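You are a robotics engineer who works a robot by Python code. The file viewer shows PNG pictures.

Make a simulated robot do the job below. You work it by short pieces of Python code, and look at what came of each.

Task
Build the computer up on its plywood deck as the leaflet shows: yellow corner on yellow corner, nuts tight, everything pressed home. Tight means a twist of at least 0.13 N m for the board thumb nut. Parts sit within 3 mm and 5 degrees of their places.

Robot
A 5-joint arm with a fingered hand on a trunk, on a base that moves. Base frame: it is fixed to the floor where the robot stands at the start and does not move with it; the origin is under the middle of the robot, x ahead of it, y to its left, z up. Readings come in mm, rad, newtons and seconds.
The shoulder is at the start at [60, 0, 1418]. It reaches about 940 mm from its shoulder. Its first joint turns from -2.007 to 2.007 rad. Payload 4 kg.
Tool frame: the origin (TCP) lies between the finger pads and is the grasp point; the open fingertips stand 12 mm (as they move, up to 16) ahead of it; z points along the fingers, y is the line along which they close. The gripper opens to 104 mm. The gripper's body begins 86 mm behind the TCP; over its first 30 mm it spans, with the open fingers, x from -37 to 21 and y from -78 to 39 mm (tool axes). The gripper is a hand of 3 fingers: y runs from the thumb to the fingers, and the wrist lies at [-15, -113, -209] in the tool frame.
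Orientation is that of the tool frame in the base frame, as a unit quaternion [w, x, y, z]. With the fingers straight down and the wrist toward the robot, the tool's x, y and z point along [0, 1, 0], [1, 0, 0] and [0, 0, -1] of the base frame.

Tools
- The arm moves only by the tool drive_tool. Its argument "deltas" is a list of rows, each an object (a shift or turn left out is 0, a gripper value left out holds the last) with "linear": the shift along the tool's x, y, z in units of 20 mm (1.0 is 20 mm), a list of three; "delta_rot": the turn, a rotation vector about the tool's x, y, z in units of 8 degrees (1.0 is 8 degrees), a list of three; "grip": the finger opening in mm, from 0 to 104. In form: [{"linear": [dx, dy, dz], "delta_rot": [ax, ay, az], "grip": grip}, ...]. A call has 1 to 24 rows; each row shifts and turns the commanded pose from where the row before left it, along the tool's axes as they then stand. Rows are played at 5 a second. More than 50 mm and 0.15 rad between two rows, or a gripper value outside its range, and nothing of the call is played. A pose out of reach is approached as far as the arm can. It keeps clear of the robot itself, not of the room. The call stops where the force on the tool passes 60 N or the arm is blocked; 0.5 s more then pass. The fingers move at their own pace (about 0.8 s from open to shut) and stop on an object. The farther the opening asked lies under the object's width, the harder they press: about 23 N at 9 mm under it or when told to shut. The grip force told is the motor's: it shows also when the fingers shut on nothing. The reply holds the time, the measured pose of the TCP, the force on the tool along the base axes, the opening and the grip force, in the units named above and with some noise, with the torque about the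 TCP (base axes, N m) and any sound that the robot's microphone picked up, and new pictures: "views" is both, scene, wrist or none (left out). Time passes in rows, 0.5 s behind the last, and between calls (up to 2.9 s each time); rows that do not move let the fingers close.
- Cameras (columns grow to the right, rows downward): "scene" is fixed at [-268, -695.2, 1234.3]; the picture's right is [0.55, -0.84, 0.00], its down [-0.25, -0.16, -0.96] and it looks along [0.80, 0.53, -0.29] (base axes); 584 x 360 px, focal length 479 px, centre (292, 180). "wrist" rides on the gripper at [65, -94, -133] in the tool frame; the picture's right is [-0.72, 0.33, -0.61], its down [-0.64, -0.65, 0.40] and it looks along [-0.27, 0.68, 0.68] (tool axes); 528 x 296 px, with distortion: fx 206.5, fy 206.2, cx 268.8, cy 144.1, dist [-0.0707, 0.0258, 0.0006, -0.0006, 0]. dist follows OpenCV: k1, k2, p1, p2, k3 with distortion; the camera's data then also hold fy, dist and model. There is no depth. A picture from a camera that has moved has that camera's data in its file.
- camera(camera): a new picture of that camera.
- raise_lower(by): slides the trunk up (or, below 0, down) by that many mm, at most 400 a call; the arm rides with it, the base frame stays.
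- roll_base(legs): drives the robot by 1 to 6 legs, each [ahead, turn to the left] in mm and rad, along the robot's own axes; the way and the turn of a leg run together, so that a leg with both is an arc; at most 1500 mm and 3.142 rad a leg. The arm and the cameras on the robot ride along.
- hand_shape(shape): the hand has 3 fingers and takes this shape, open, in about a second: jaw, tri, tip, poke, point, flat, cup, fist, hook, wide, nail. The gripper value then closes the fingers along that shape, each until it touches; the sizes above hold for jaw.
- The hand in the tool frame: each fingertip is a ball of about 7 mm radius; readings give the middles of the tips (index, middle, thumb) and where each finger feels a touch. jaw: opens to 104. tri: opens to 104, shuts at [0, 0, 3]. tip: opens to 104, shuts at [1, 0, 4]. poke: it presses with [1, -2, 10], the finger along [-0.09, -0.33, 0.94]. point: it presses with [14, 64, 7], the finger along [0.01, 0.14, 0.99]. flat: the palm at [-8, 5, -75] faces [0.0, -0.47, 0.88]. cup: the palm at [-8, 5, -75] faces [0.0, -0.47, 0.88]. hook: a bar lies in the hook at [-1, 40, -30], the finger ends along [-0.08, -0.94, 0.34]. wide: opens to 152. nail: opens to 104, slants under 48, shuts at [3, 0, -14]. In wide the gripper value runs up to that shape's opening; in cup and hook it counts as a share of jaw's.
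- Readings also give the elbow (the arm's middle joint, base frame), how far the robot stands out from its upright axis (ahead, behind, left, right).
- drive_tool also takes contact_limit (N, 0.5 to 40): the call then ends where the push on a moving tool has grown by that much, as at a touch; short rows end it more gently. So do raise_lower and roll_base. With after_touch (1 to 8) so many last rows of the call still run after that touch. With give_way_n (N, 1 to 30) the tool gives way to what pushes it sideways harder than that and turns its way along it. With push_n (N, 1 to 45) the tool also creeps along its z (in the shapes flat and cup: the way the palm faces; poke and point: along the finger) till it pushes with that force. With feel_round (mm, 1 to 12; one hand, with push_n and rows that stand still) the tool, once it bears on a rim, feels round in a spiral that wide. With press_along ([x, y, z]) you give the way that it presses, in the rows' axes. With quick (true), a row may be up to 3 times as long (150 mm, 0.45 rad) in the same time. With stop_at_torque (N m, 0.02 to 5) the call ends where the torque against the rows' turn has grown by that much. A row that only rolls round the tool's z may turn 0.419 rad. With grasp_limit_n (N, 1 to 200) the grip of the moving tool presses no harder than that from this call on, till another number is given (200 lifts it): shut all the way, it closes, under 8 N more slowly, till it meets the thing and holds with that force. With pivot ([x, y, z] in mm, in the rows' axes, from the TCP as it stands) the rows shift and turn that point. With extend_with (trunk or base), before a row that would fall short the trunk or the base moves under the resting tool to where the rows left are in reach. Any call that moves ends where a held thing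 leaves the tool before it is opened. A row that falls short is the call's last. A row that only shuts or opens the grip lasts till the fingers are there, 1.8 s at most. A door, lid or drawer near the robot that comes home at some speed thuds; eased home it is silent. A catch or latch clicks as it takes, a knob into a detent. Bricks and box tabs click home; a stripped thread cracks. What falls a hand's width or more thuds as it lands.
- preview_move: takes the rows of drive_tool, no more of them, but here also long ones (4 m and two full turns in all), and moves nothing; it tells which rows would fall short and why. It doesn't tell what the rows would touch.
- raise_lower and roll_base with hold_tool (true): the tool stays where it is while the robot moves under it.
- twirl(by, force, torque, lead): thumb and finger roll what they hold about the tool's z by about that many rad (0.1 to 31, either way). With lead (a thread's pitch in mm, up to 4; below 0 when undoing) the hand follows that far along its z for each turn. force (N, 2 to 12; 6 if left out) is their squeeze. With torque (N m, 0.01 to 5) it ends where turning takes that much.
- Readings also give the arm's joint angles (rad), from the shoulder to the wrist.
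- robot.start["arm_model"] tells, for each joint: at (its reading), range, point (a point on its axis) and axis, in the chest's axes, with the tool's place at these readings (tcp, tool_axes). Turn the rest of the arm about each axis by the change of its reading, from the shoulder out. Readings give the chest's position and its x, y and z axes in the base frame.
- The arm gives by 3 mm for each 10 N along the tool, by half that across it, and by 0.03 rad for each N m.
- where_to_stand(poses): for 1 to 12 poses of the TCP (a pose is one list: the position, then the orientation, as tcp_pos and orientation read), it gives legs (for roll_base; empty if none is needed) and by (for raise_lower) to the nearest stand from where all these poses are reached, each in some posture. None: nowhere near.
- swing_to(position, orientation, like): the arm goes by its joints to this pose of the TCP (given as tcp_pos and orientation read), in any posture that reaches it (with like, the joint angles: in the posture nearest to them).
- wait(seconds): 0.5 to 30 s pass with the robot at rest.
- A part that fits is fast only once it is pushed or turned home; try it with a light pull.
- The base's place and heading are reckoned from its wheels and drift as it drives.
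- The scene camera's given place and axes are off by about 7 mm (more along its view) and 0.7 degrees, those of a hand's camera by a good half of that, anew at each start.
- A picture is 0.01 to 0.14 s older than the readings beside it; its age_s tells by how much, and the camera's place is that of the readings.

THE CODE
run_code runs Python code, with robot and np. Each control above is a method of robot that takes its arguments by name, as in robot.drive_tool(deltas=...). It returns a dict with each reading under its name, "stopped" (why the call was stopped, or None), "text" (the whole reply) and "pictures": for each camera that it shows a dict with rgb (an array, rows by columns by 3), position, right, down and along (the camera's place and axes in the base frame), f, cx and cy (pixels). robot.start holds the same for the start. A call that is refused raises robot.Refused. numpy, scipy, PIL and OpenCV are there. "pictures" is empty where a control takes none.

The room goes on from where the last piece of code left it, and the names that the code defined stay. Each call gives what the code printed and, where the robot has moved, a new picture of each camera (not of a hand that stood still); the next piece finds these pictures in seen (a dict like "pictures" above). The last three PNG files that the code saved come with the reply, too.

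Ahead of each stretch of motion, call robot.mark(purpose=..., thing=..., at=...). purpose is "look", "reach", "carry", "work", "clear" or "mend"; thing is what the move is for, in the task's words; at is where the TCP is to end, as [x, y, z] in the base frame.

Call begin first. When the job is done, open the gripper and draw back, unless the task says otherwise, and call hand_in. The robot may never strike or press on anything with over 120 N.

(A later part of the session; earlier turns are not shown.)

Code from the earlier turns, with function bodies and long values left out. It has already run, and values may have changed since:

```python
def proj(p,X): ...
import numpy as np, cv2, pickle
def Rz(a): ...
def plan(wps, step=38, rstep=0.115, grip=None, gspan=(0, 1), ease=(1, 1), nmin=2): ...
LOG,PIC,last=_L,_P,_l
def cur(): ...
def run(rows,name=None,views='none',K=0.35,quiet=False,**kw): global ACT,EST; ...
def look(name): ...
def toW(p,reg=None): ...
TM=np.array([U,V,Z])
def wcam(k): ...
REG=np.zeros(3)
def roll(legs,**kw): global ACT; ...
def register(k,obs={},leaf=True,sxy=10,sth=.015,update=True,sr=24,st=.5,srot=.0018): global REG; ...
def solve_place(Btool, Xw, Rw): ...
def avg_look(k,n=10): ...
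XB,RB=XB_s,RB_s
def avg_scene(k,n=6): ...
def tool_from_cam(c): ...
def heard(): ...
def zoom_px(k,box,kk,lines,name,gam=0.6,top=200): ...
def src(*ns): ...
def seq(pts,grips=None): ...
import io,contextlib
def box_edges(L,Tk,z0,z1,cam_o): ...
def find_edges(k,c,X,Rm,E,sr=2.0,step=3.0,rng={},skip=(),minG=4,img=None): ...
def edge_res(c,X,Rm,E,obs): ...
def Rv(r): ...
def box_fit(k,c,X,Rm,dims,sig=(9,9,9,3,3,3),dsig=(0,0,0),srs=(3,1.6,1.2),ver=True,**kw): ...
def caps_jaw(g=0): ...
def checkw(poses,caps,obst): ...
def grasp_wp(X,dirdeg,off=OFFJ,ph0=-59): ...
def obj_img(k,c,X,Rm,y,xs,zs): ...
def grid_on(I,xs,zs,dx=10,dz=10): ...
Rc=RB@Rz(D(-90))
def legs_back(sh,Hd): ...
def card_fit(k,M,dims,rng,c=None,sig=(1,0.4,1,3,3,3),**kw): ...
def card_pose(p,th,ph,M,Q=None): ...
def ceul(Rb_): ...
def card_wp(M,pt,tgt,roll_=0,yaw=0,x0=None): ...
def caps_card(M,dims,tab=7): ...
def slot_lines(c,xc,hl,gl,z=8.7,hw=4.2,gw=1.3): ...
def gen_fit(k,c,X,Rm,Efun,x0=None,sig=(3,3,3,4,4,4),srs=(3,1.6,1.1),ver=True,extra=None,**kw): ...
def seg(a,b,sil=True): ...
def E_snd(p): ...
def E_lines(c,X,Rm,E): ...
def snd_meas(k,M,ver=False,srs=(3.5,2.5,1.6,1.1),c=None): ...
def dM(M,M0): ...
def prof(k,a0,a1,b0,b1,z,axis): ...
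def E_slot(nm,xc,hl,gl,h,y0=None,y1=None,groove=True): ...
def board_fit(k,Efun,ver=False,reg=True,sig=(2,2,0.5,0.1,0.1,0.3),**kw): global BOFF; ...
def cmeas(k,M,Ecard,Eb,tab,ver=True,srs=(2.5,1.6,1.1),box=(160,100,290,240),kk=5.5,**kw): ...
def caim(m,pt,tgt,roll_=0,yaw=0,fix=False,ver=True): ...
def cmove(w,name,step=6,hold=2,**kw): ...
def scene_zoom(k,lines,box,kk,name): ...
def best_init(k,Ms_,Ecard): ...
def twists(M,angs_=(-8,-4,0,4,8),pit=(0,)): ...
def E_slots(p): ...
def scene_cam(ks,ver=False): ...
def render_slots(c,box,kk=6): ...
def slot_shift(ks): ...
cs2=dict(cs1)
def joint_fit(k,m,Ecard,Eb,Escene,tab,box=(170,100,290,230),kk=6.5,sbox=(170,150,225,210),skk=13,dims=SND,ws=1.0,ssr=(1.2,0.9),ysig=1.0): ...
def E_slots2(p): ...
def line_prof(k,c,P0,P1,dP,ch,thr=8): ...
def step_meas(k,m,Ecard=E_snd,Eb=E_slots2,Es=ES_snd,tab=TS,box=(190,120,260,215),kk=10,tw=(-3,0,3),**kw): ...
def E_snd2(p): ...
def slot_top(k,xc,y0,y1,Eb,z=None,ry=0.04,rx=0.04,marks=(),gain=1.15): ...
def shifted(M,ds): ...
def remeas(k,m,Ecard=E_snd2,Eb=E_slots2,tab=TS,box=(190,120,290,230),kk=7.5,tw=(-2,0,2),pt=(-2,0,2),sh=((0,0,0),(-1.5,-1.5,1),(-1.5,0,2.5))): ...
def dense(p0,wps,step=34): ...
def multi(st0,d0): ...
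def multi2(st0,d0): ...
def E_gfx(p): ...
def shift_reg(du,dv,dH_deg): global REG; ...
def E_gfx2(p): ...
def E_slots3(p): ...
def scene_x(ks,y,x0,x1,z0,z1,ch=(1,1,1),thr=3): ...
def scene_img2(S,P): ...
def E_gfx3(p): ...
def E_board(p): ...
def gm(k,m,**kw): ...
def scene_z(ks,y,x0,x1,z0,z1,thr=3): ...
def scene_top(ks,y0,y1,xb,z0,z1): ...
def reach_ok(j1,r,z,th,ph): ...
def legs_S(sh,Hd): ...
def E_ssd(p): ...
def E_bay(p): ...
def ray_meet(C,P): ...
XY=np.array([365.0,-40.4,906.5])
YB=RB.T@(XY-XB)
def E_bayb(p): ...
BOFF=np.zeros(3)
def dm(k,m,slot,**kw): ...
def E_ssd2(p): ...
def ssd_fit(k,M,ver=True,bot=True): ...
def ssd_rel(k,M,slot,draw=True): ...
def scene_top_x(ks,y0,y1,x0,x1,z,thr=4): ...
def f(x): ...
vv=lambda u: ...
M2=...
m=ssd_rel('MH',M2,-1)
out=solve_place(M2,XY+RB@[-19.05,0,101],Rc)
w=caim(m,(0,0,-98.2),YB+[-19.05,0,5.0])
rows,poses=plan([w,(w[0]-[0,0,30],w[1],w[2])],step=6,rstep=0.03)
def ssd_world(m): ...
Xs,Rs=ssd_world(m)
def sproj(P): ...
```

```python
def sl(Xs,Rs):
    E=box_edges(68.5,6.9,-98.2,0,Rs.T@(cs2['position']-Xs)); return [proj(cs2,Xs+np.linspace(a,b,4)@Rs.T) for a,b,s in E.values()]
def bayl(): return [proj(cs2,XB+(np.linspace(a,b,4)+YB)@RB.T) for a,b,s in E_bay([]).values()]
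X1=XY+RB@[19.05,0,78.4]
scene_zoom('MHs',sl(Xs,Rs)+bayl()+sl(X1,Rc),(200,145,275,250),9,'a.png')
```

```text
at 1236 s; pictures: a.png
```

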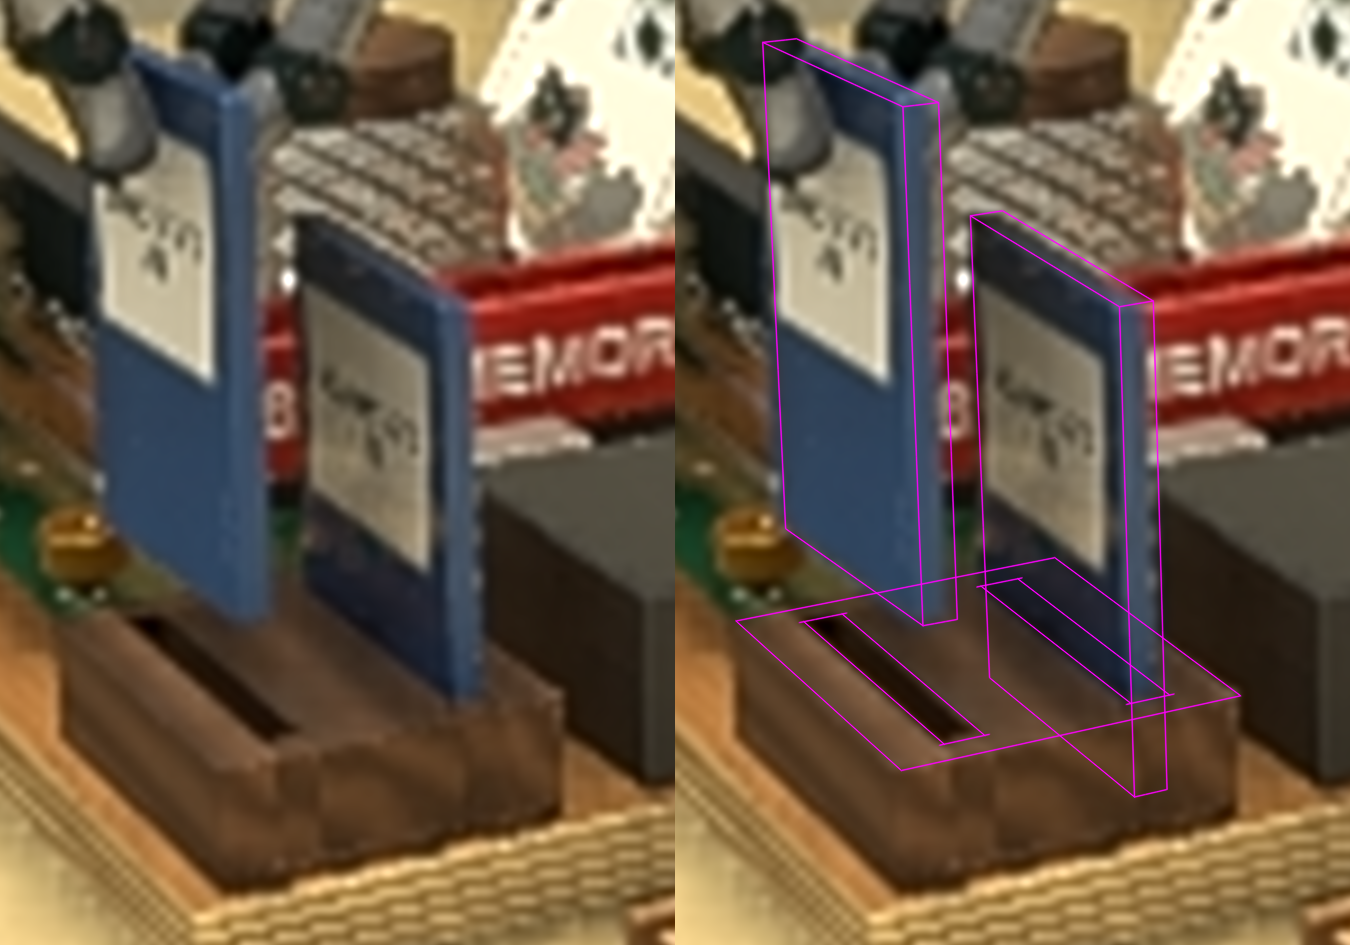

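```python
w=caim(m,(0,0,-98.2),YB+[-19.05+0.3,-0.3,4.5])
cmove(w,'MI')
print(last['force'],last.get('touch'))
M2b=M2
for i in range(2): M2b=ssd_fit('MIw',M2b)
print(M2b)
BAYSKIP=('Rb','Rf','Rl','Rr','oB','Fb','Fr','oR')
m=ssd_rel('MI',M2b,-1)
avg_scene('MIs',8)
Xs,Rs=ssd_world(m)
scene_zoom('MIs',sl(Xs,Rs)+bayl()+sl(X1,Rc),(200,150,275,250),9,'b.png')
```

```text
aim card [ -91.8 -185.   114.5] [-0.   -2.77  0.  ] th,ph [51.   0.7] dTCP [ -1.6  -7.3 -14.5]
t 1238.2 az,th,ph [ 0.1 51.3  0.8] F [-0.7 -0.5 -0.5] M [-0.017  0.015 -0.01 ] gap 4.5 gf 11.7 
   | mean force: [0.01, -0.05, -0.47]
   | touch: [[5.9, 2.8, 4.0], [-10.2, 1.4, 3.2], [1.3, -3.9, 3.4]]
   | stops so far: 3
   rows 7 est [ 347.   -35.8 1000.2] meas-cmd [-0.7  0.3 -0.3] [0.03 0.23 0.03] tips [[5.9, 6.8, 3.9], [-10.5, 6.7, 2.8], [1.2, -10.1, 3.3]]
    [[5.9, 6.8, 3.9], [-10.5, 6.7, 2.8], [1.2, -10.1, 3.3]] 4.5 ['mean force: [0.01, -0.05, -0.47]']
[-0.8, -0.2, -0.5] [[5.9, 2.8, 4.0], [-10.2, 1.4, 3.2], [1.3, -3.9, 3.4]]
MIw ssd [ 0.11 -0.21  0.35 -0.21  0.73  0.21] {'bot': -0.11, 'far': 0.02, 'lB': 0.23, 'lL': 0.38, 'lR': 0.31, 'lT': -0.1, 'nearB': 0.0, 'nearF': -0.2, 'topB': 0.4, 'topF': -0.13}
MIw ssd [ 0.   -0.01  0.01  0.    0.01  0.  ] {'bot': -0.11, 'far': 0.03, 'lB': 0.23, 'lL': 0.38, 'lR': 0.31, 'lT': -0.1, 'nearB': -0.0, 'nearF': -0.2, 'topB': 0.4, 'topF': -0.13}
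(array([  1.628,  -1.157, -10.768]), array([[-0.998, -0.035,  0.044],
       [-0.033,  0.999,  0.042],
       [-0.046,  0.04 , -0.998]]))
MI bay off [-2.3  1.6  6.1] rpy [-0.35 -2.08  0.08] bottom vs slot: L [ 1.07  1.67 -1.11] R [1.17 1.72 1.37]
at 1238 s; pictures: scene, wrist, a.png, b.png
```

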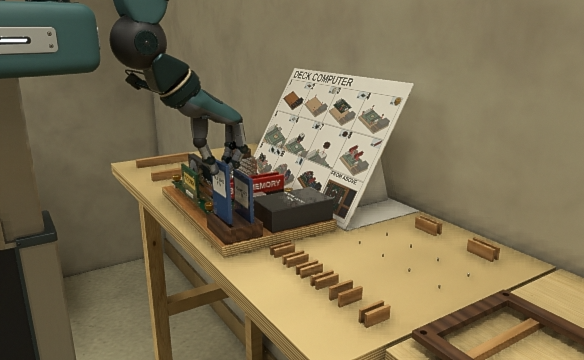

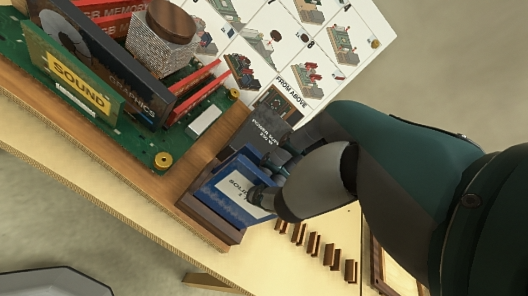

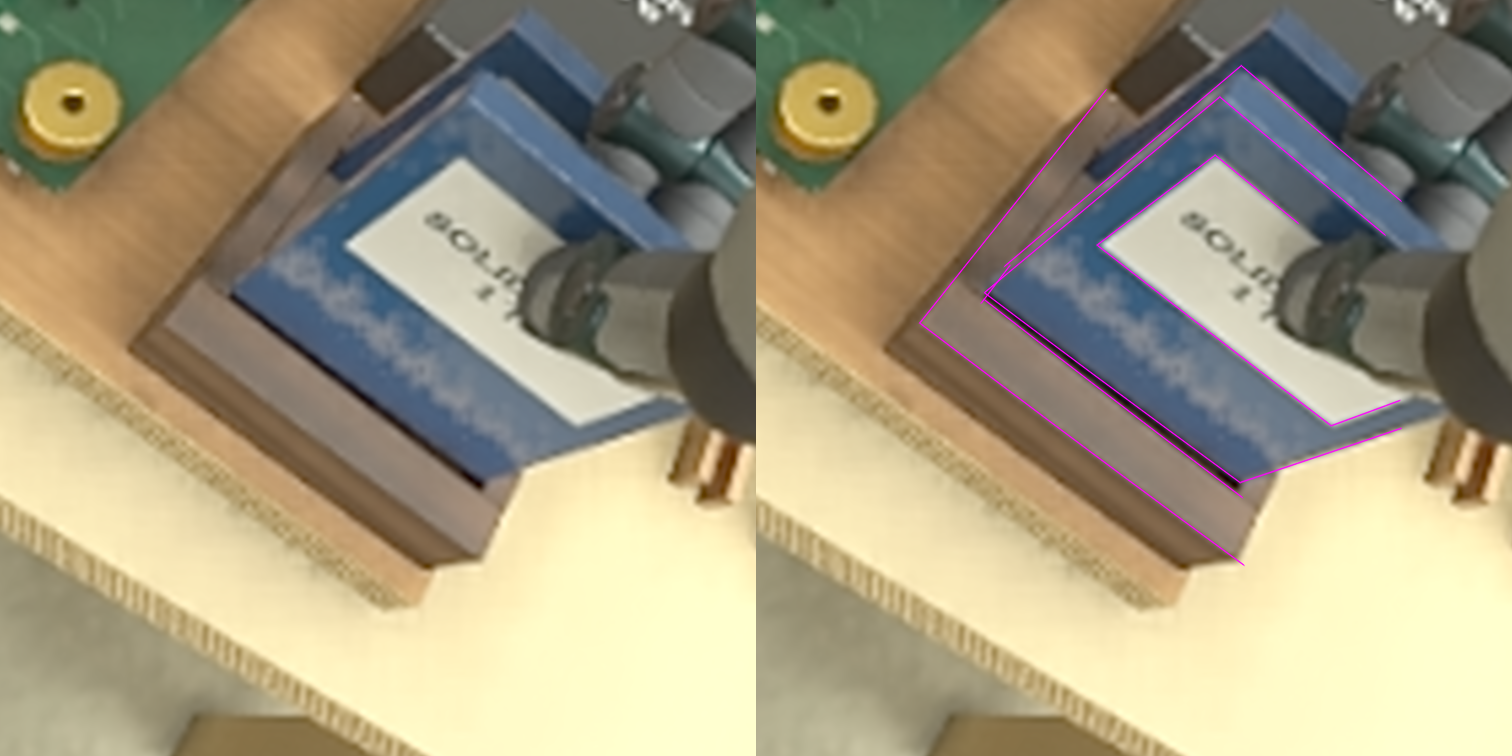

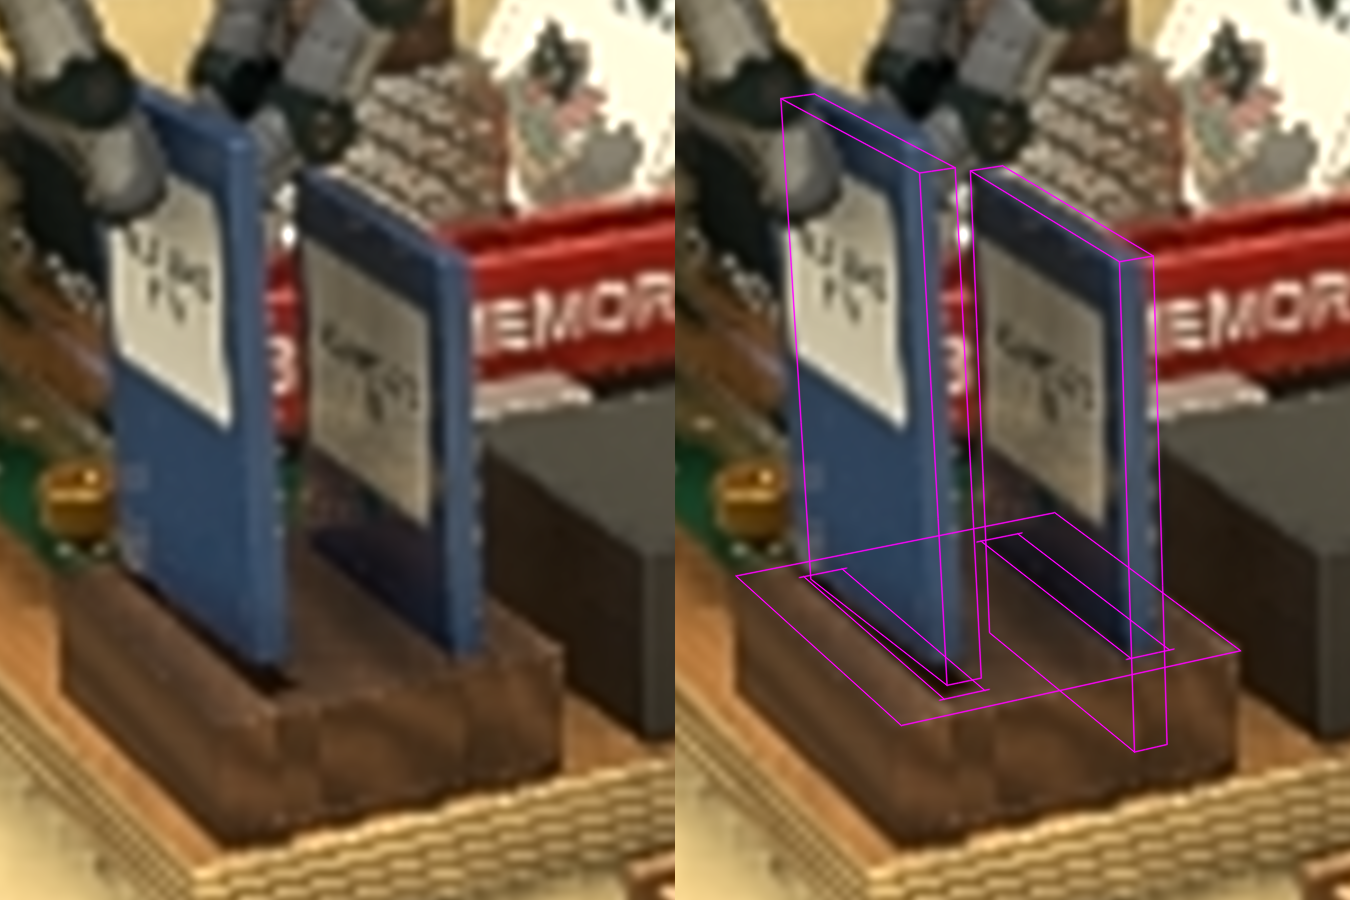

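```python
print({n:(a.round(2),b.round(2),s) for n,(a,b,s) in E_bay([]).items()}, BOFF)
def E_bay2(p):
    E=E_bay([]); o={}
    for n in ('Ff','oF','oL'): a,b,s=E[n]; o[n]=(a+YB,b+YB,s)
    a,b,s=E['oR']
    if a[0]>b[0]: a,b=b,a
    o['oR']=(a+YB,a+(b-a)*0.22+YB,s)
    return o
def ssd_rel2(k,M,dz=0.0,E=E_bay2,draw=True):
    with contextlib.redirect_stdout(io.StringIO()): register(k+'w',update=False)
    c=wcam(k+'w'); o=gen_fit(k+'w',c,XB+RB@BOFF+[0,0,dz],RB,E,sig=(2,2,0.005,0.01,0.01,0.2),srs=(1.6,1.1,1.0),step=1.5,ver=True); Xb,Rb=o[0],o[1]
    Pw,Rw=tool_from_cam(c); X_=Rb.T@(Pw+Rw@M[0]-Xb); R_=Rb.T@Rw@M[1]; S0=YB+[-19.05,0,0]
    print(k,'bay off',(RB.T@(Xb+Rb@YB-XY)).round(1),'rpy',ceul(R_).round(2),'bottom vs slot: L',(X_+R_@[-34.25,0,-98.2]-S0-[0,34.25,0]).round(2),'R',(X_+R_@[34.25,0,-98.2]-S0+[0,34.25,0]).round(2))
    if draw: zoom_px(k+'w',(165,170,265,255),7.6,E_lines(c,Xb,Rb,{n:v for n,v in E_bayb_all().items() if n[0]!='R'})+E_lines(c,Pw+Rw@M[0],Rw@M[1],E_ssd([])),'a.png',gam=0.7,top=230)
    p,R,a=cur(); return dict(M=M,X=X_,R=R_,p=p.copy(),th=np.rad2deg(a[1]),ph=np.rad2deg(a[2]))
def E_bayb_all(): return {n:(a+YB,b+YB,s) for n,(a,b,s) in E_bay([]).items()}
for dz in (0,2,1): m=ssd_rel2('MI',M2b,dz)
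Xs,Rs=ssd_world(m)
scene_zoom('MIs',sl(Xs,Rs)+bayl()+sl(X1,Rc),(205,200,255,240),15,'b.png')
```

```text
{'Fb': (array([-15.  , -35.25,   0.  ]), array([-15.  ,  35.25,   0.  ]), True), 'Ff': (array([-23.1 , -35.25,   0.  ]), array([-23.1 ,  35.25,   0.  ]), True), 'Fl': (array([-24.1 ,  35.25,   0.  ]), array([-14.  ,  35.25,   0.  ]), True), 'Fr': (array([-24.1 , -35.25,   0.  ]), array([-14.  , -35.25,   0.  ]), True), 'Rb': (array([ 23.1 , -35.25,   0.  ]), array([23.1 , 35.25,  0.  ]), True), 'Rf': (array([ 15.  , -35.25,   0.  ]), array([15.  , 35.25,  0.  ]), True), 'Rl': (array([14.  , 35.25,  0.  ]), array([24.1 , 35.25,  0.  ]), True), 'Rr': (array([ 14.  , -35.25,   0.  ]), array([ 24.1 , -35.25,   0.  ]), True), 'oF': (array([-34.6, -42.4,   0. ]), array([-34.6,  42.4,   0. ]), False), 'oB': (array([ 34.6, -42.4,   0. ]), array([34.6, 42.4,  0. ]), False), 'oL': (array([-34.6,  42.4,   0. ]), array([34.6, 42.4,  0. ]), False), 'oR': (array([-34.6, -42.4,   0. ]), array([ 34.6, -42.4,   0. ]), False)} [0. 0. 0.]
fit [-0.3   1.1   0.   -0.    0.    0.13] n 123 mad 0.17 {'Ff': (-0.18, 37), 'oF': (0.12, 46), 'oL': (0.05, 34), 'oR': (-0.39, 6)}
MI bay off [0.1 0.9 0. ] rpy [-0.34 -2.1   0.09] bottom vs slot: L [-1.37  2.4   4.98] R [-1.26  2.45  7.49]
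fit [-1.    1.37  0.   -0.   -0.    0.1 ] n 124 mad 0.11 {'Ff': (-0.13, 37), 'oF': (0.09, 47), 'oL': (0.0, 34), 'oR': (0.1, 6)}
MI bay off [-0.7  1.2  2. ] rpy [-0.34 -2.11  0.11] bottom vs slot: L [-0.6   2.08  2.99] R [-0.46  2.13  5.51]
fit [-0.72  1.25  0.   -0.    0.    0.14] n 123 mad 0.14 {'Ff': (-0.15, 37), 'oF': (0.11, 46), 'oL': (0.05, 34), 'oR': (-0.13, 6)}
MI bay off [-0.3  1.1  1. ] rpy [-0.34 -2.11  0.08] bottom vs slot: L [-0.98  2.27  3.98] R [-0.87  2.31  6.5 ]
at 1238 s; pictures: a.png, b.png
```

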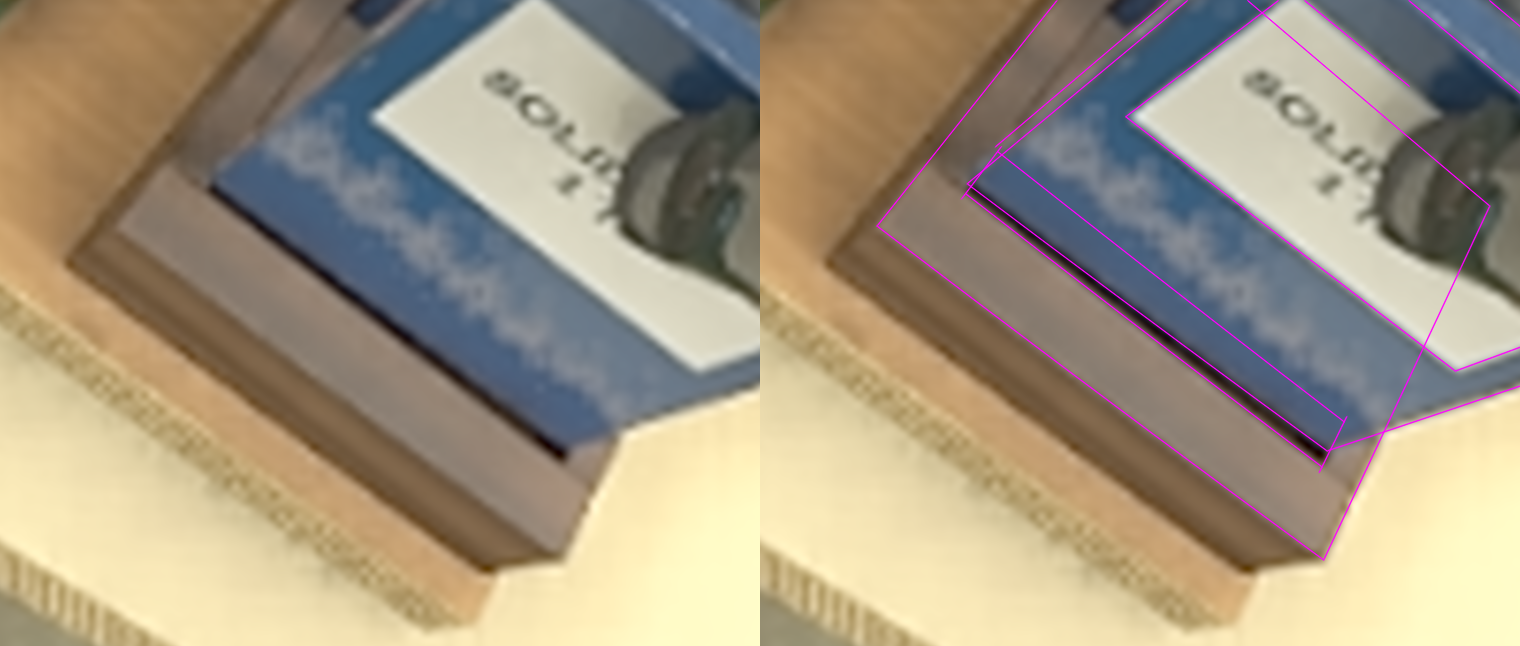

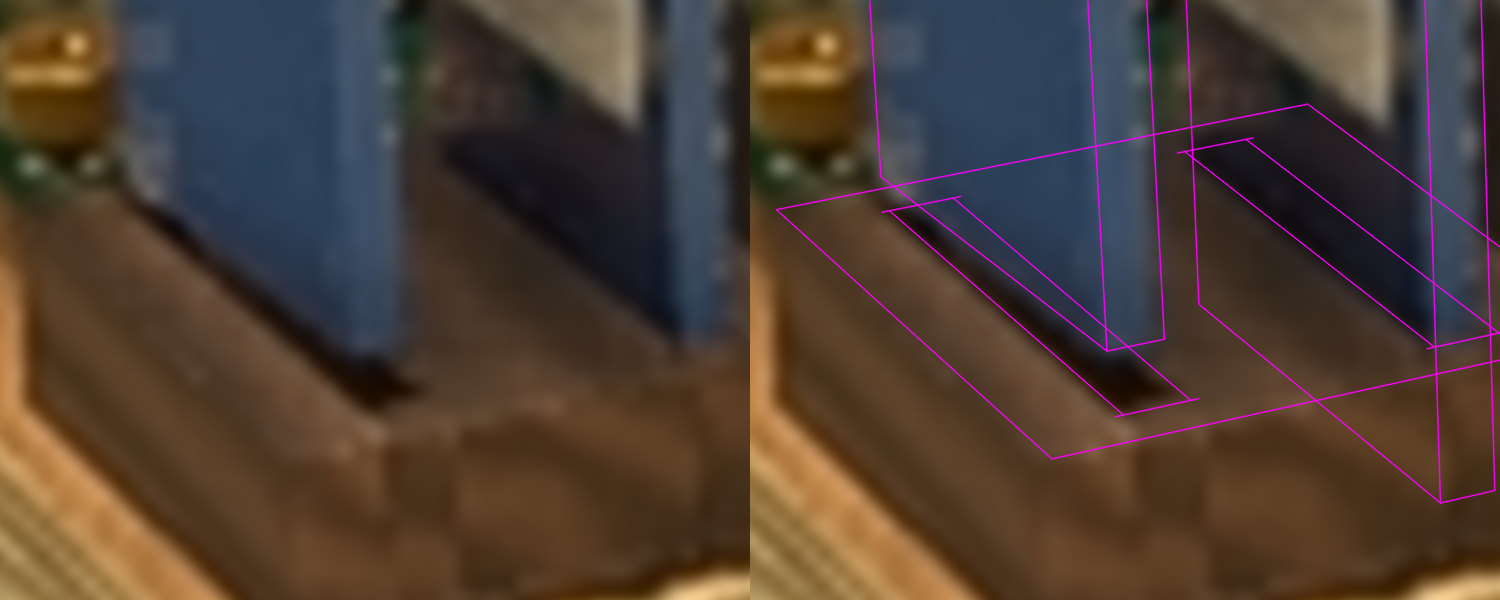

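```python
m=ssd_rel2('MI',M2b,2,draw=False)
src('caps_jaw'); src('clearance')
for cp in caps_jaw(5): print(cp)
p,R,a=cur(); Pw=toW(p); Rw=np.array([toW(p+e)-Pw for e in np.eye(3)]).T@R
L=[]
for cp in caps_jaw(5):
    a_,b_,r_=cp[:3]
    A=Pw+Rw@np.array(a_); B=Pw+Rw@np.array(b_); L.append(proj(cs2,np.array([A,B])))
    for Q in (A,B):
        t=np.linspace(0,2*np.pi,24); L.append(proj(cs2,Q+r_*(np.cos(t)[:,None]*cs2['right']+np.sin(t)[:,None]*cs2['down'])))
scene_zoom('MIs',L+sl(X1,Rc),(190,115,260,195),10,'b.png')
```

```text
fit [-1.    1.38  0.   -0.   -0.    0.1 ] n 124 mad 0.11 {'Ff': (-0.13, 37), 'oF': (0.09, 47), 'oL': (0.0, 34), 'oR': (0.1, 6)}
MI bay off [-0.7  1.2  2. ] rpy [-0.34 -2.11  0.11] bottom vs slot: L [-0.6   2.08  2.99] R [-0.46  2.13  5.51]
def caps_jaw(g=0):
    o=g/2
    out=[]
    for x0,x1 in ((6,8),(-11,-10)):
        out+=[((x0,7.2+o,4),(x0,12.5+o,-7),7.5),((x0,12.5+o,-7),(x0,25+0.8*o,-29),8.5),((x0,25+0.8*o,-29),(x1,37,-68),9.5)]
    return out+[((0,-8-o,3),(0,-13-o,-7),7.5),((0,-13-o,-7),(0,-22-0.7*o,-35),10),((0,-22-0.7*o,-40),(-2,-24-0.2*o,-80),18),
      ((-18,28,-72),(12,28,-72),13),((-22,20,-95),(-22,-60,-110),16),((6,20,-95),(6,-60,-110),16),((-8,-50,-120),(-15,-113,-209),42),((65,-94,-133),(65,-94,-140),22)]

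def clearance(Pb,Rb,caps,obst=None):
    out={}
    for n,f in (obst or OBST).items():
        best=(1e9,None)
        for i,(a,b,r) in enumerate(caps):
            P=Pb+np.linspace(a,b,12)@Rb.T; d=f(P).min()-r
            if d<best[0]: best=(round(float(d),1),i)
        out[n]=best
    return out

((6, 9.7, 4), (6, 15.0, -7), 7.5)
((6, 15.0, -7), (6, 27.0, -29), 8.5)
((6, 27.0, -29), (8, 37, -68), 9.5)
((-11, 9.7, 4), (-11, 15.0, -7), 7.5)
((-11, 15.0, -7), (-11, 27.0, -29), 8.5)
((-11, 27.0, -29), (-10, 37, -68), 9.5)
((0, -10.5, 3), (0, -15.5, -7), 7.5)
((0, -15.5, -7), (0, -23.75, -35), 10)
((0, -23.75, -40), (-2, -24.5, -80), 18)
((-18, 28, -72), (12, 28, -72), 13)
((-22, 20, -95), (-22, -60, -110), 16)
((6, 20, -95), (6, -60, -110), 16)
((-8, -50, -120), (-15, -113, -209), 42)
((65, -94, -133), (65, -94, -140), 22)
at 1238 s; pictures: b.png
```

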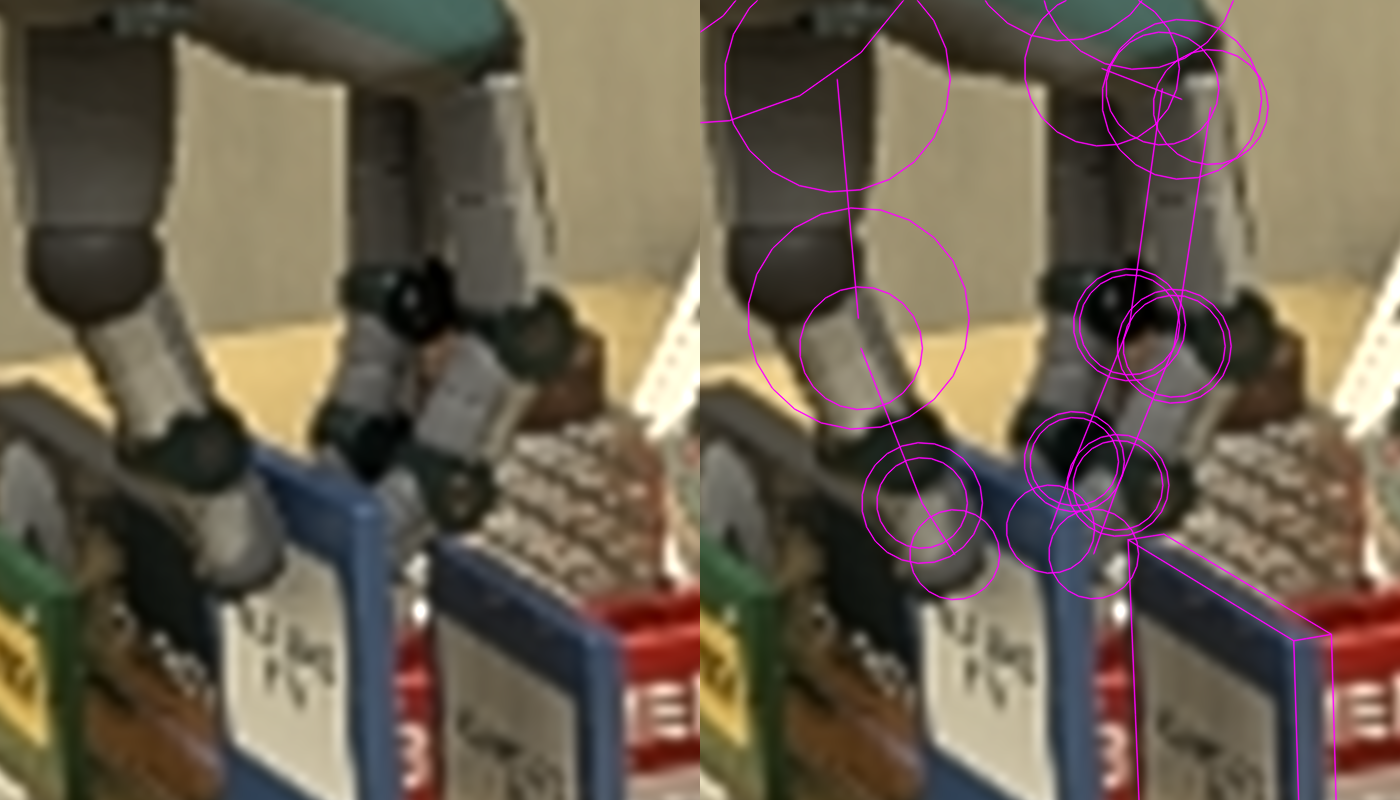

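```python
w1=caim(m,(0,0,-98.2),YB+[-19.05,-0.3,3.0])
def off(w,d): return (w[0]+Rz(REG[2])@TM.T@RB@np.array(d,float),w[1],w[2])
pts=[w1,w1,w1]+[off(w1,[0,0,-z]) for z in (1.5,3,4.5,6.5,8.5,11)]+[off(w1,[0,-0.45*(i+1),-11-2.4*(i+1)]) for i in range(5)]+[off(w1,[0,-2.6,-24.5]),off(w1,[0,-2.8,-26]),off(w1,[0,-2.8,-27])]
rows,poses=seq(pts)
P0=toW(cur()[0])
run(rows,'MJ',contact_limit=2.5); avg_look('MJw',12)
print(RB.T@(toW(cur()[0])-P0),toW(cur()[0]),last['force'],heard(),last['fingertips'],last['stopped'])
M2c=ssd_fit('MJw',M2b,bot=False)
m2=ssd_rel2('MJ',M2c,2)
avg_scene('MJs',8)
Xs,Rs=ssd_world(m2)
scene_zoom('MJs',sl(Xs,Rs)+bayl()+sl(X1,Rc),(200,150,275,250),9,'b.png')
```

```text
aim card [ -92.1 -185.9  113. ] [ 0.   -2.25  0.  ] th,ph [50.7  0.5] dTCP [-0.1 -2.2 -1.2]
t 1240.4 az,th,ph [-0.2 50.8  0.3] F [ 0.1 -1.4 -0.7] M [ 0.01 -0.05 -0.01] gap 4.7 gf 12.4 STOP
   | touch: [[5.8, 2.6, 2.9], [-10.0, 3.1, 3.2], [1.2, -3.3, 2.3]]
   | stops so far: 3
   | stopped in row 8: the force on the tool changed by as much as was asked; the commanded pose now lies on the row's line, as far along as the tool got
   rows 17 est [346.7 -38.1 993.9] meas-cmd [-0.1  2.8 21.9] [-0.18  0.05  0.61] tips [[6.1, 6.5, 3.5], [-10.5, 6.7, 2.8], [0.8, -7.6, 2.6]]
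[-0.167 -2.229 -6.309] [346.709 -38.063 993.865] [-0.4, -1.3, -0.7] [] [[6.1, 6.5, 3.5], [-10.5, 6.7, 2.8], [0.8, -7.6, 2.6]] stopped in row 8: the force on the tool changed by as much as was asked; the commanded pose now lies on the row's line, as far along as the tool got
MJw ssd [ 0.04  0.09  0.16  0.23 -0.65  0.74] {'far': -0.0, 'lB': 0.01, 'lL': 0.42, 'lR': 0.17, 'lT': 0.07, 'nearB': -0.01, 'nearF': -0.2, 'topB': -0.26, 'topF': 0.16}
fit [-1.03  1.01 -0.    0.   -0.    0.13] n 126 mad 0.08 {'Ff': (-0.07, 38), 'oF': (0.05, 48), 'oL': (-0.01, 34), 'oR': (0.15, 6)}
MJ bay off [-0.6  0.8  2. ] rpy [ 0.27 -3.03  0.88] bottom vs slot: L [ 0.52 -1.96 -3.2 ] R [ 1.56 -1.85  0.42]
at 1240 s; pictures: scene, wrist, a.png, b.png
```

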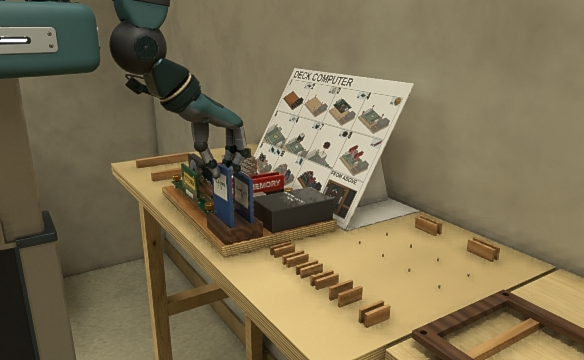

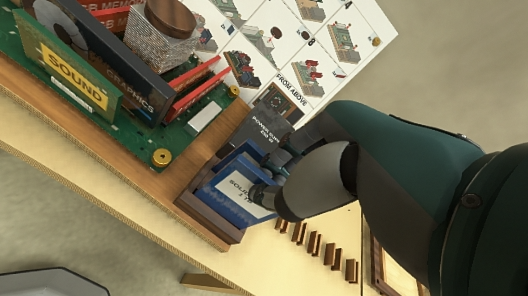

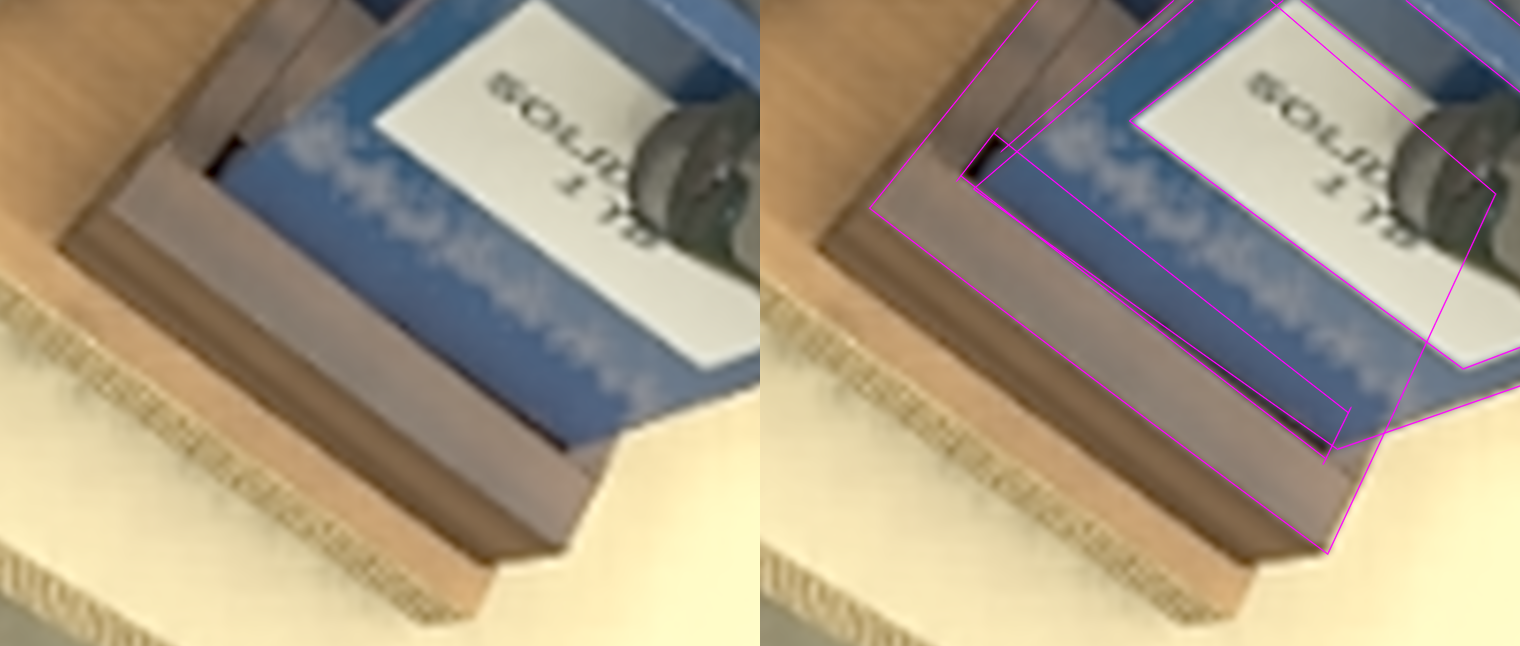

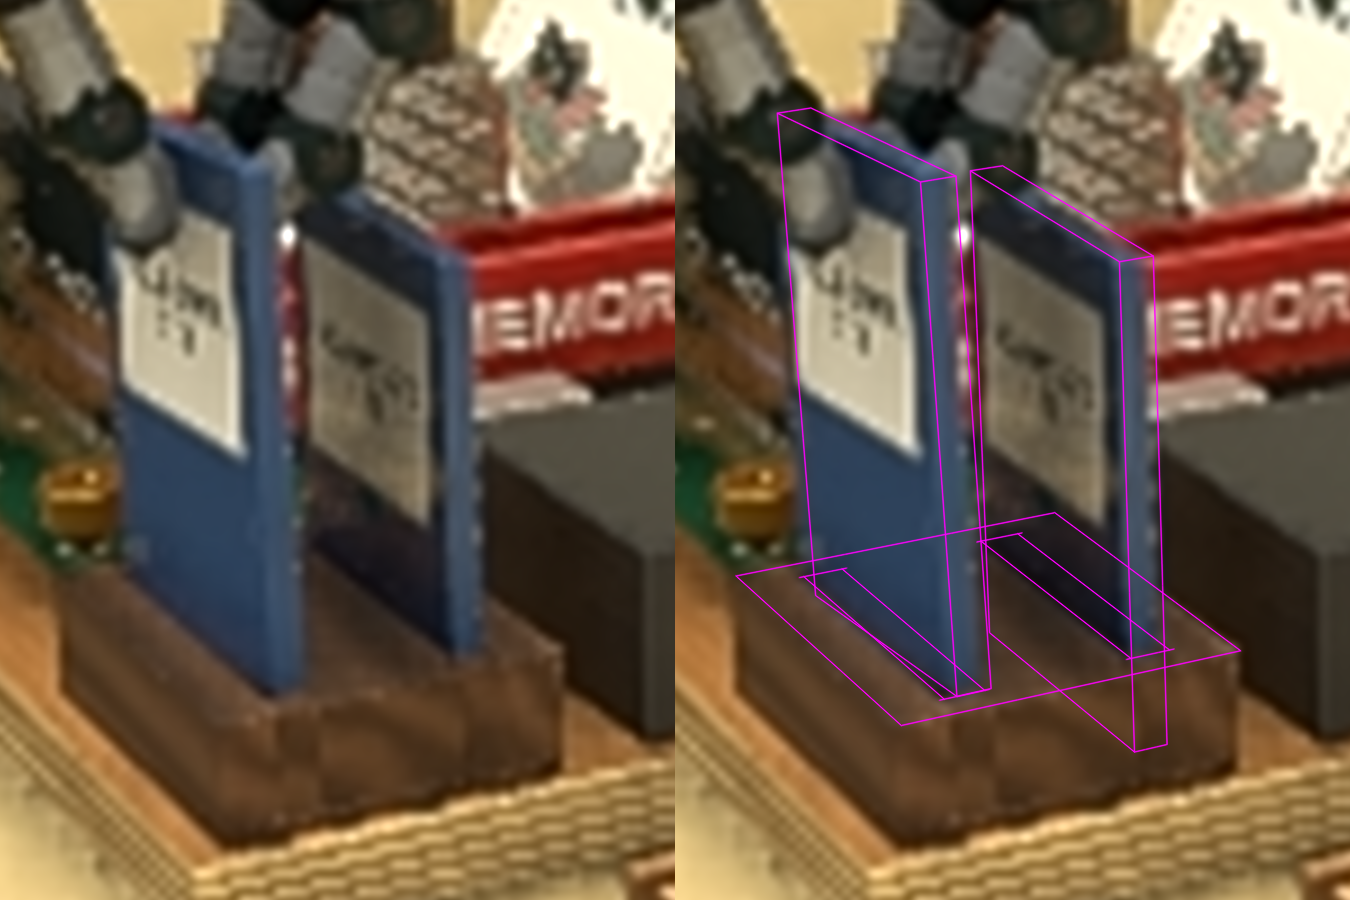

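```python
w1=caim(m2,(0,0,-98.2),YB+[-19.05+0.1,0.2,-0.8])
cmove(w1,'MK',hold=2)
print(last['force'],last['moment'])
M2c=ssd_fit('MKw',M2c,bot=False)
m2=ssd_rel2('MK',M2c,2)
avg_scene('MKs',8)
Xs,Rs=ssd_world(m2)
scene_zoom('MKs',sl(Xs,Rs)+bayl()+sl(X1,Rc),(205,200,255,240),15,'b.png')
```

```text
aim card [ -92.  -185.4  109.2] [-0.   -2.29 -0.  ] th,ph [50.9  1.5] dTCP [-0.5  1.   0.6]
t 1241.3 az,th,ph [-0.2 50.9  1.5] F [-0.3 -0.1  0.5] M [-0.013  0.005  0.   ] gap 4.7 gf 12.3 
   | mean force: [-0.3, 0.08, -0.27]
   | touch: [[6.4, 2.6, 3.2], [-9.4, 2.9, 2.4], [0.7, -4.5, 2.2]]
   | stops so far: 3
   rows 4 est [346.  -37.1 994.5] meas-cmd [-0.6 -0.1  0.1] [ 0.   -0.    0.05] tips [[6.5, 4.7, 2.8], [-9.7, 6.4, 2.0], [1.5, -6.8, 2.5]]
    [[6.5, 4.7, 2.8], [-9.7, 6.4, 2.0], [1.5, -6.8, 2.5]] 4.7 ['mean force: [-0.3, 0.08, -0.27]']
[-0.3, 0.0, 0.5] [-0.01, 0.01, 0.0]
MKw ssd [ 0.09 -0.13  0.47  0.4   0.47  0.74] {'far': 0.01, 'lB': 0.02, 'lL': 0.44, 'lR': 0.15, 'lT': 0.01, 'nearB': 0.04, 'nearF': -0.26, 'topB': -0.29, 'topF': 0.14}
fit [-0.94  1.12  0.   -0.   -0.    0.11] n 125 mad 0.07 {'Ff': (-0.04, 38), 'oF': (0.02, 47), 'oL': (-0.03, 34), 'oR': (0.01, 6)}
MK bay off [-0.6  1.   2. ] rpy [ 0.41 -1.79  0.68] bottom vs slot: L [ 0.08  0.77 -1.28] R [0.89 0.81 0.86]
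at 1241 s; pictures: scene, wrist, a.png, b.png
```

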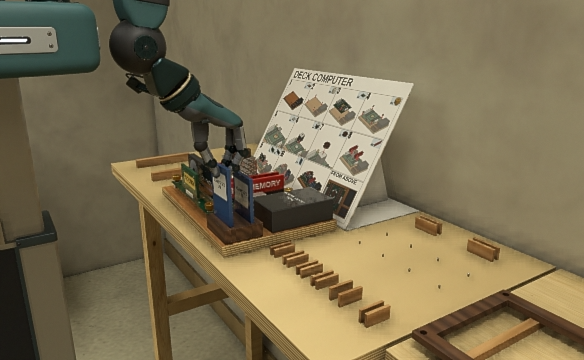

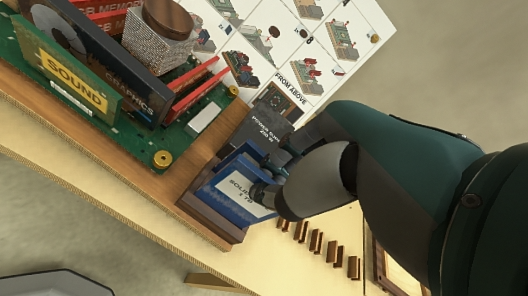

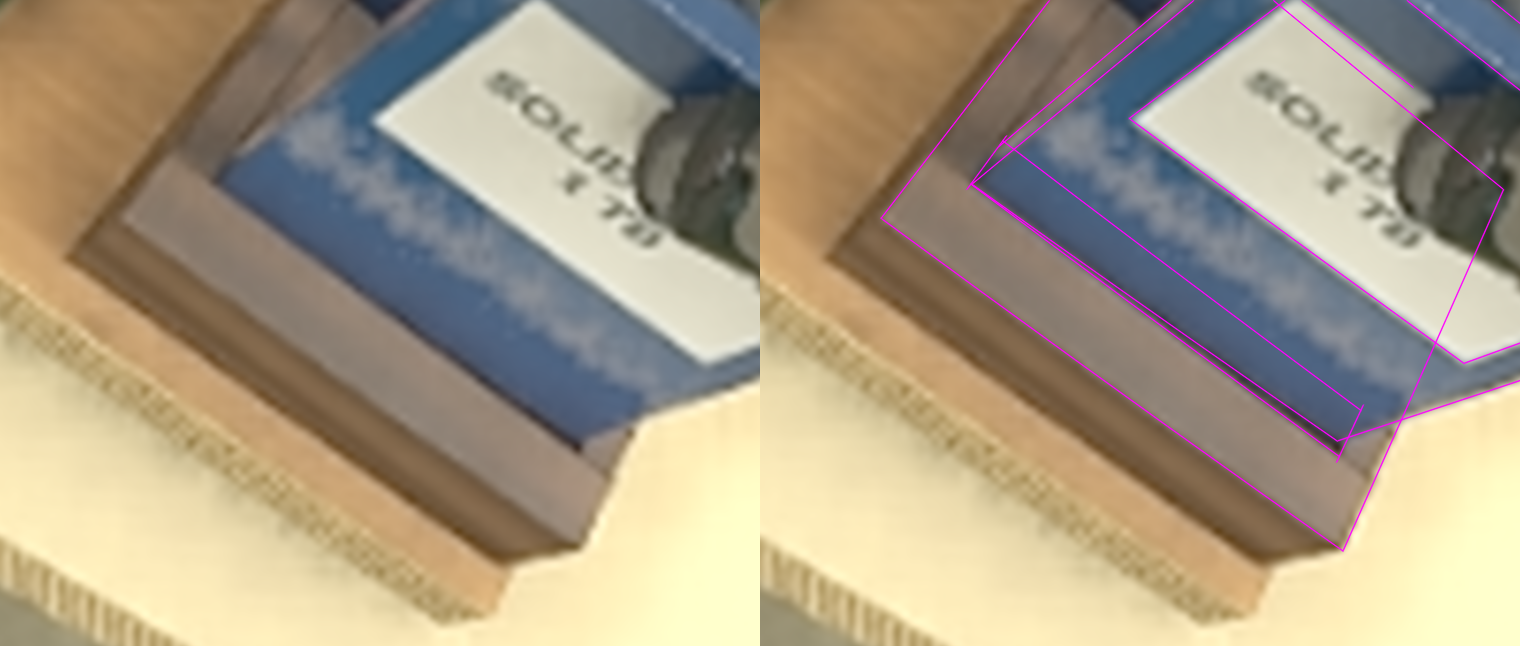

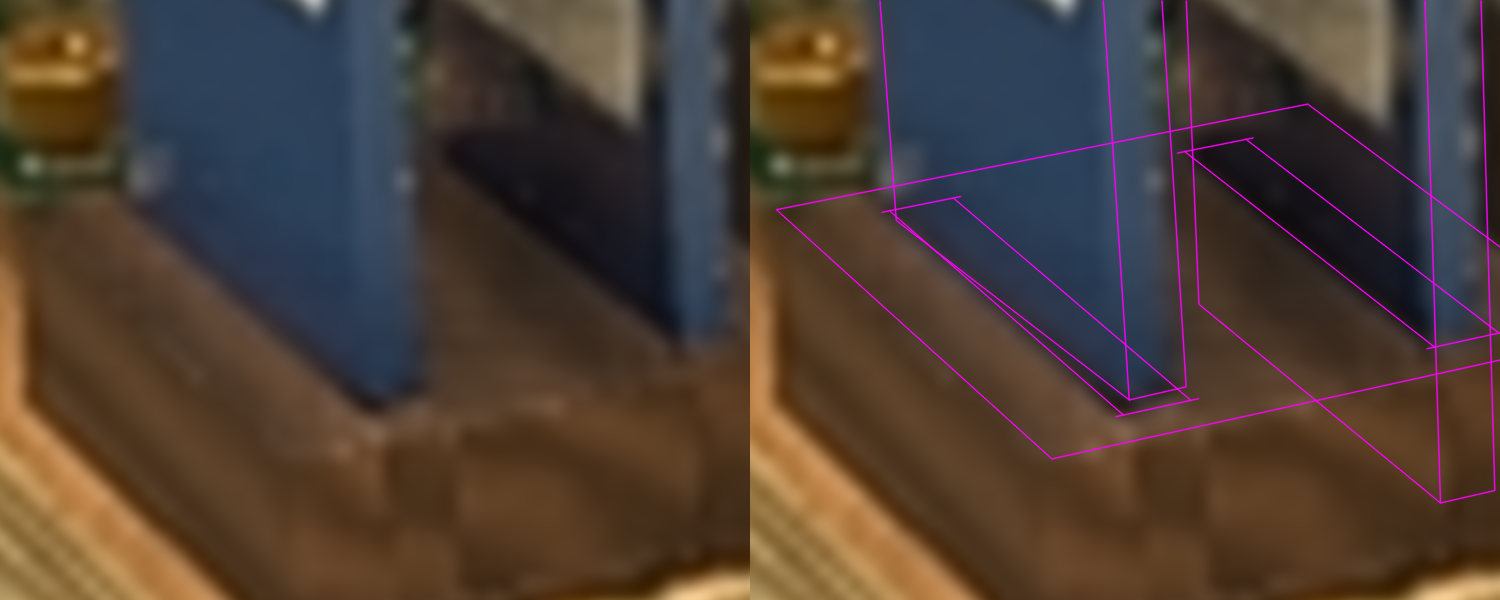

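```python
w1=caim(m2,(0,0,-98.2),YB+[-19.05+0.05,0.25,-0.5],roll_=0.2,yaw=0.3)
pts=[w1,w1]+[off(w1,[0,0,-z]) for z in (1.2,2.6,4.5,6.5)]+[off(w1,[0,-0.5*(i+1),-6.5-2.3*(i+1)]) for i in range(5)]+[off(w1,[0,-2.7,-20]),off(w1,[0,-2.8,-21.5]),off(w1,[0,-2.8,-23]),off(w1,[0,-2.8,-24])]
rows,poses=seq(pts)
P0=toW(cur()[0])
run(rows,'ML',contact_limit=3.5); avg_look('MLw',12)
print(RB.T@(toW(cur()[0])-P0),toW(cur()[0]),last['force'],heard(),last['fingertips'],last['stopped'])
M2d=ssd_fit('MLw',M2c,bot=False)
m3=ssd_rel2('ML',M2d,2)
avg_scene('MLs',8)
Xs,Rs=ssd_world(m3)
scene_zoom('MLs',sl(Xs,Rs)+bayl()+sl(X1,Rc),(200,150,275,250),9,'b.png')
```

```text
aim card [ -92.4 -186.5  109.6] [ 0.2  -1.61  0.3 ] th,ph [51.1  1.9] dTCP [-0.2 -0.8 -0.3]
t 1244.7 az,th,ph [-0.6 51.1  2.4] F [ 1.8 -1.2  2.1] M [ 0.017 -0.015  0.01 ] gap 2.0 gf 11.8 STOP
   | touch: [[4.4, 2.9, 2.5], [-12.7, 3.6, 6.0], [1.2, -3.6, 2.0]]
   | heard: snap
   | stops so far: 3
   | stopped in row 15: the force on the tool changed by as much as was asked; the commanded pose now lies on the row's line, as far along as the tool got
   rows 15 est [346.9 -39.1 974.7] meas-cmd [1.1 1.7 4.4] [ 0.31 -0.14 -0.17] tips [[5.5, 4.6, 3.6], [-11.2, 5.0, 2.9], [1.5, -6.8, 2.5]]
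[  0.986  -1.904 -19.855] [346.917 -39.053 974.676] [1.2, -1.8, 2.1] ['heard: snap'] [[5.5, 4.6, 3.6], [-11.2, 5.0, 2.9], [1.5, -6.8, 2.5]] stopped in row 15: the force on the tool changed by as much as was asked; the commanded pose now lies on the row's line, as far along as the tool got
MLw ssd [ 0.79  0.05 -0.32 -0.08  0.94 -0.23] {'far': -0.07, 'lB': 0.01, 'lL': 0.37, 'lR': 0.08, 'lT': -0.0, 'nearB': 0.08, 'nearF': -0.36, 'topB': -0.3, 'topF': 0.12}
fit [-1.21  1.25 -0.    0.   -0.    0.15] n 134 mad 0.12 {'Ff': (-0.09, 40), 'oF': (0.09, 51), 'oL': (-0.02, 36), 'oR': (0.11, 7)}
ML bay off [-0.7  1.1  2. ] rpy [ 0.15 -0.3  -0.66] bottom vs slot: L [  0.8    0.07 -20.98] R [  0.     0.08 -20.62]
at 1245 s; pictures: scene, wrist, a.png, b.png
```

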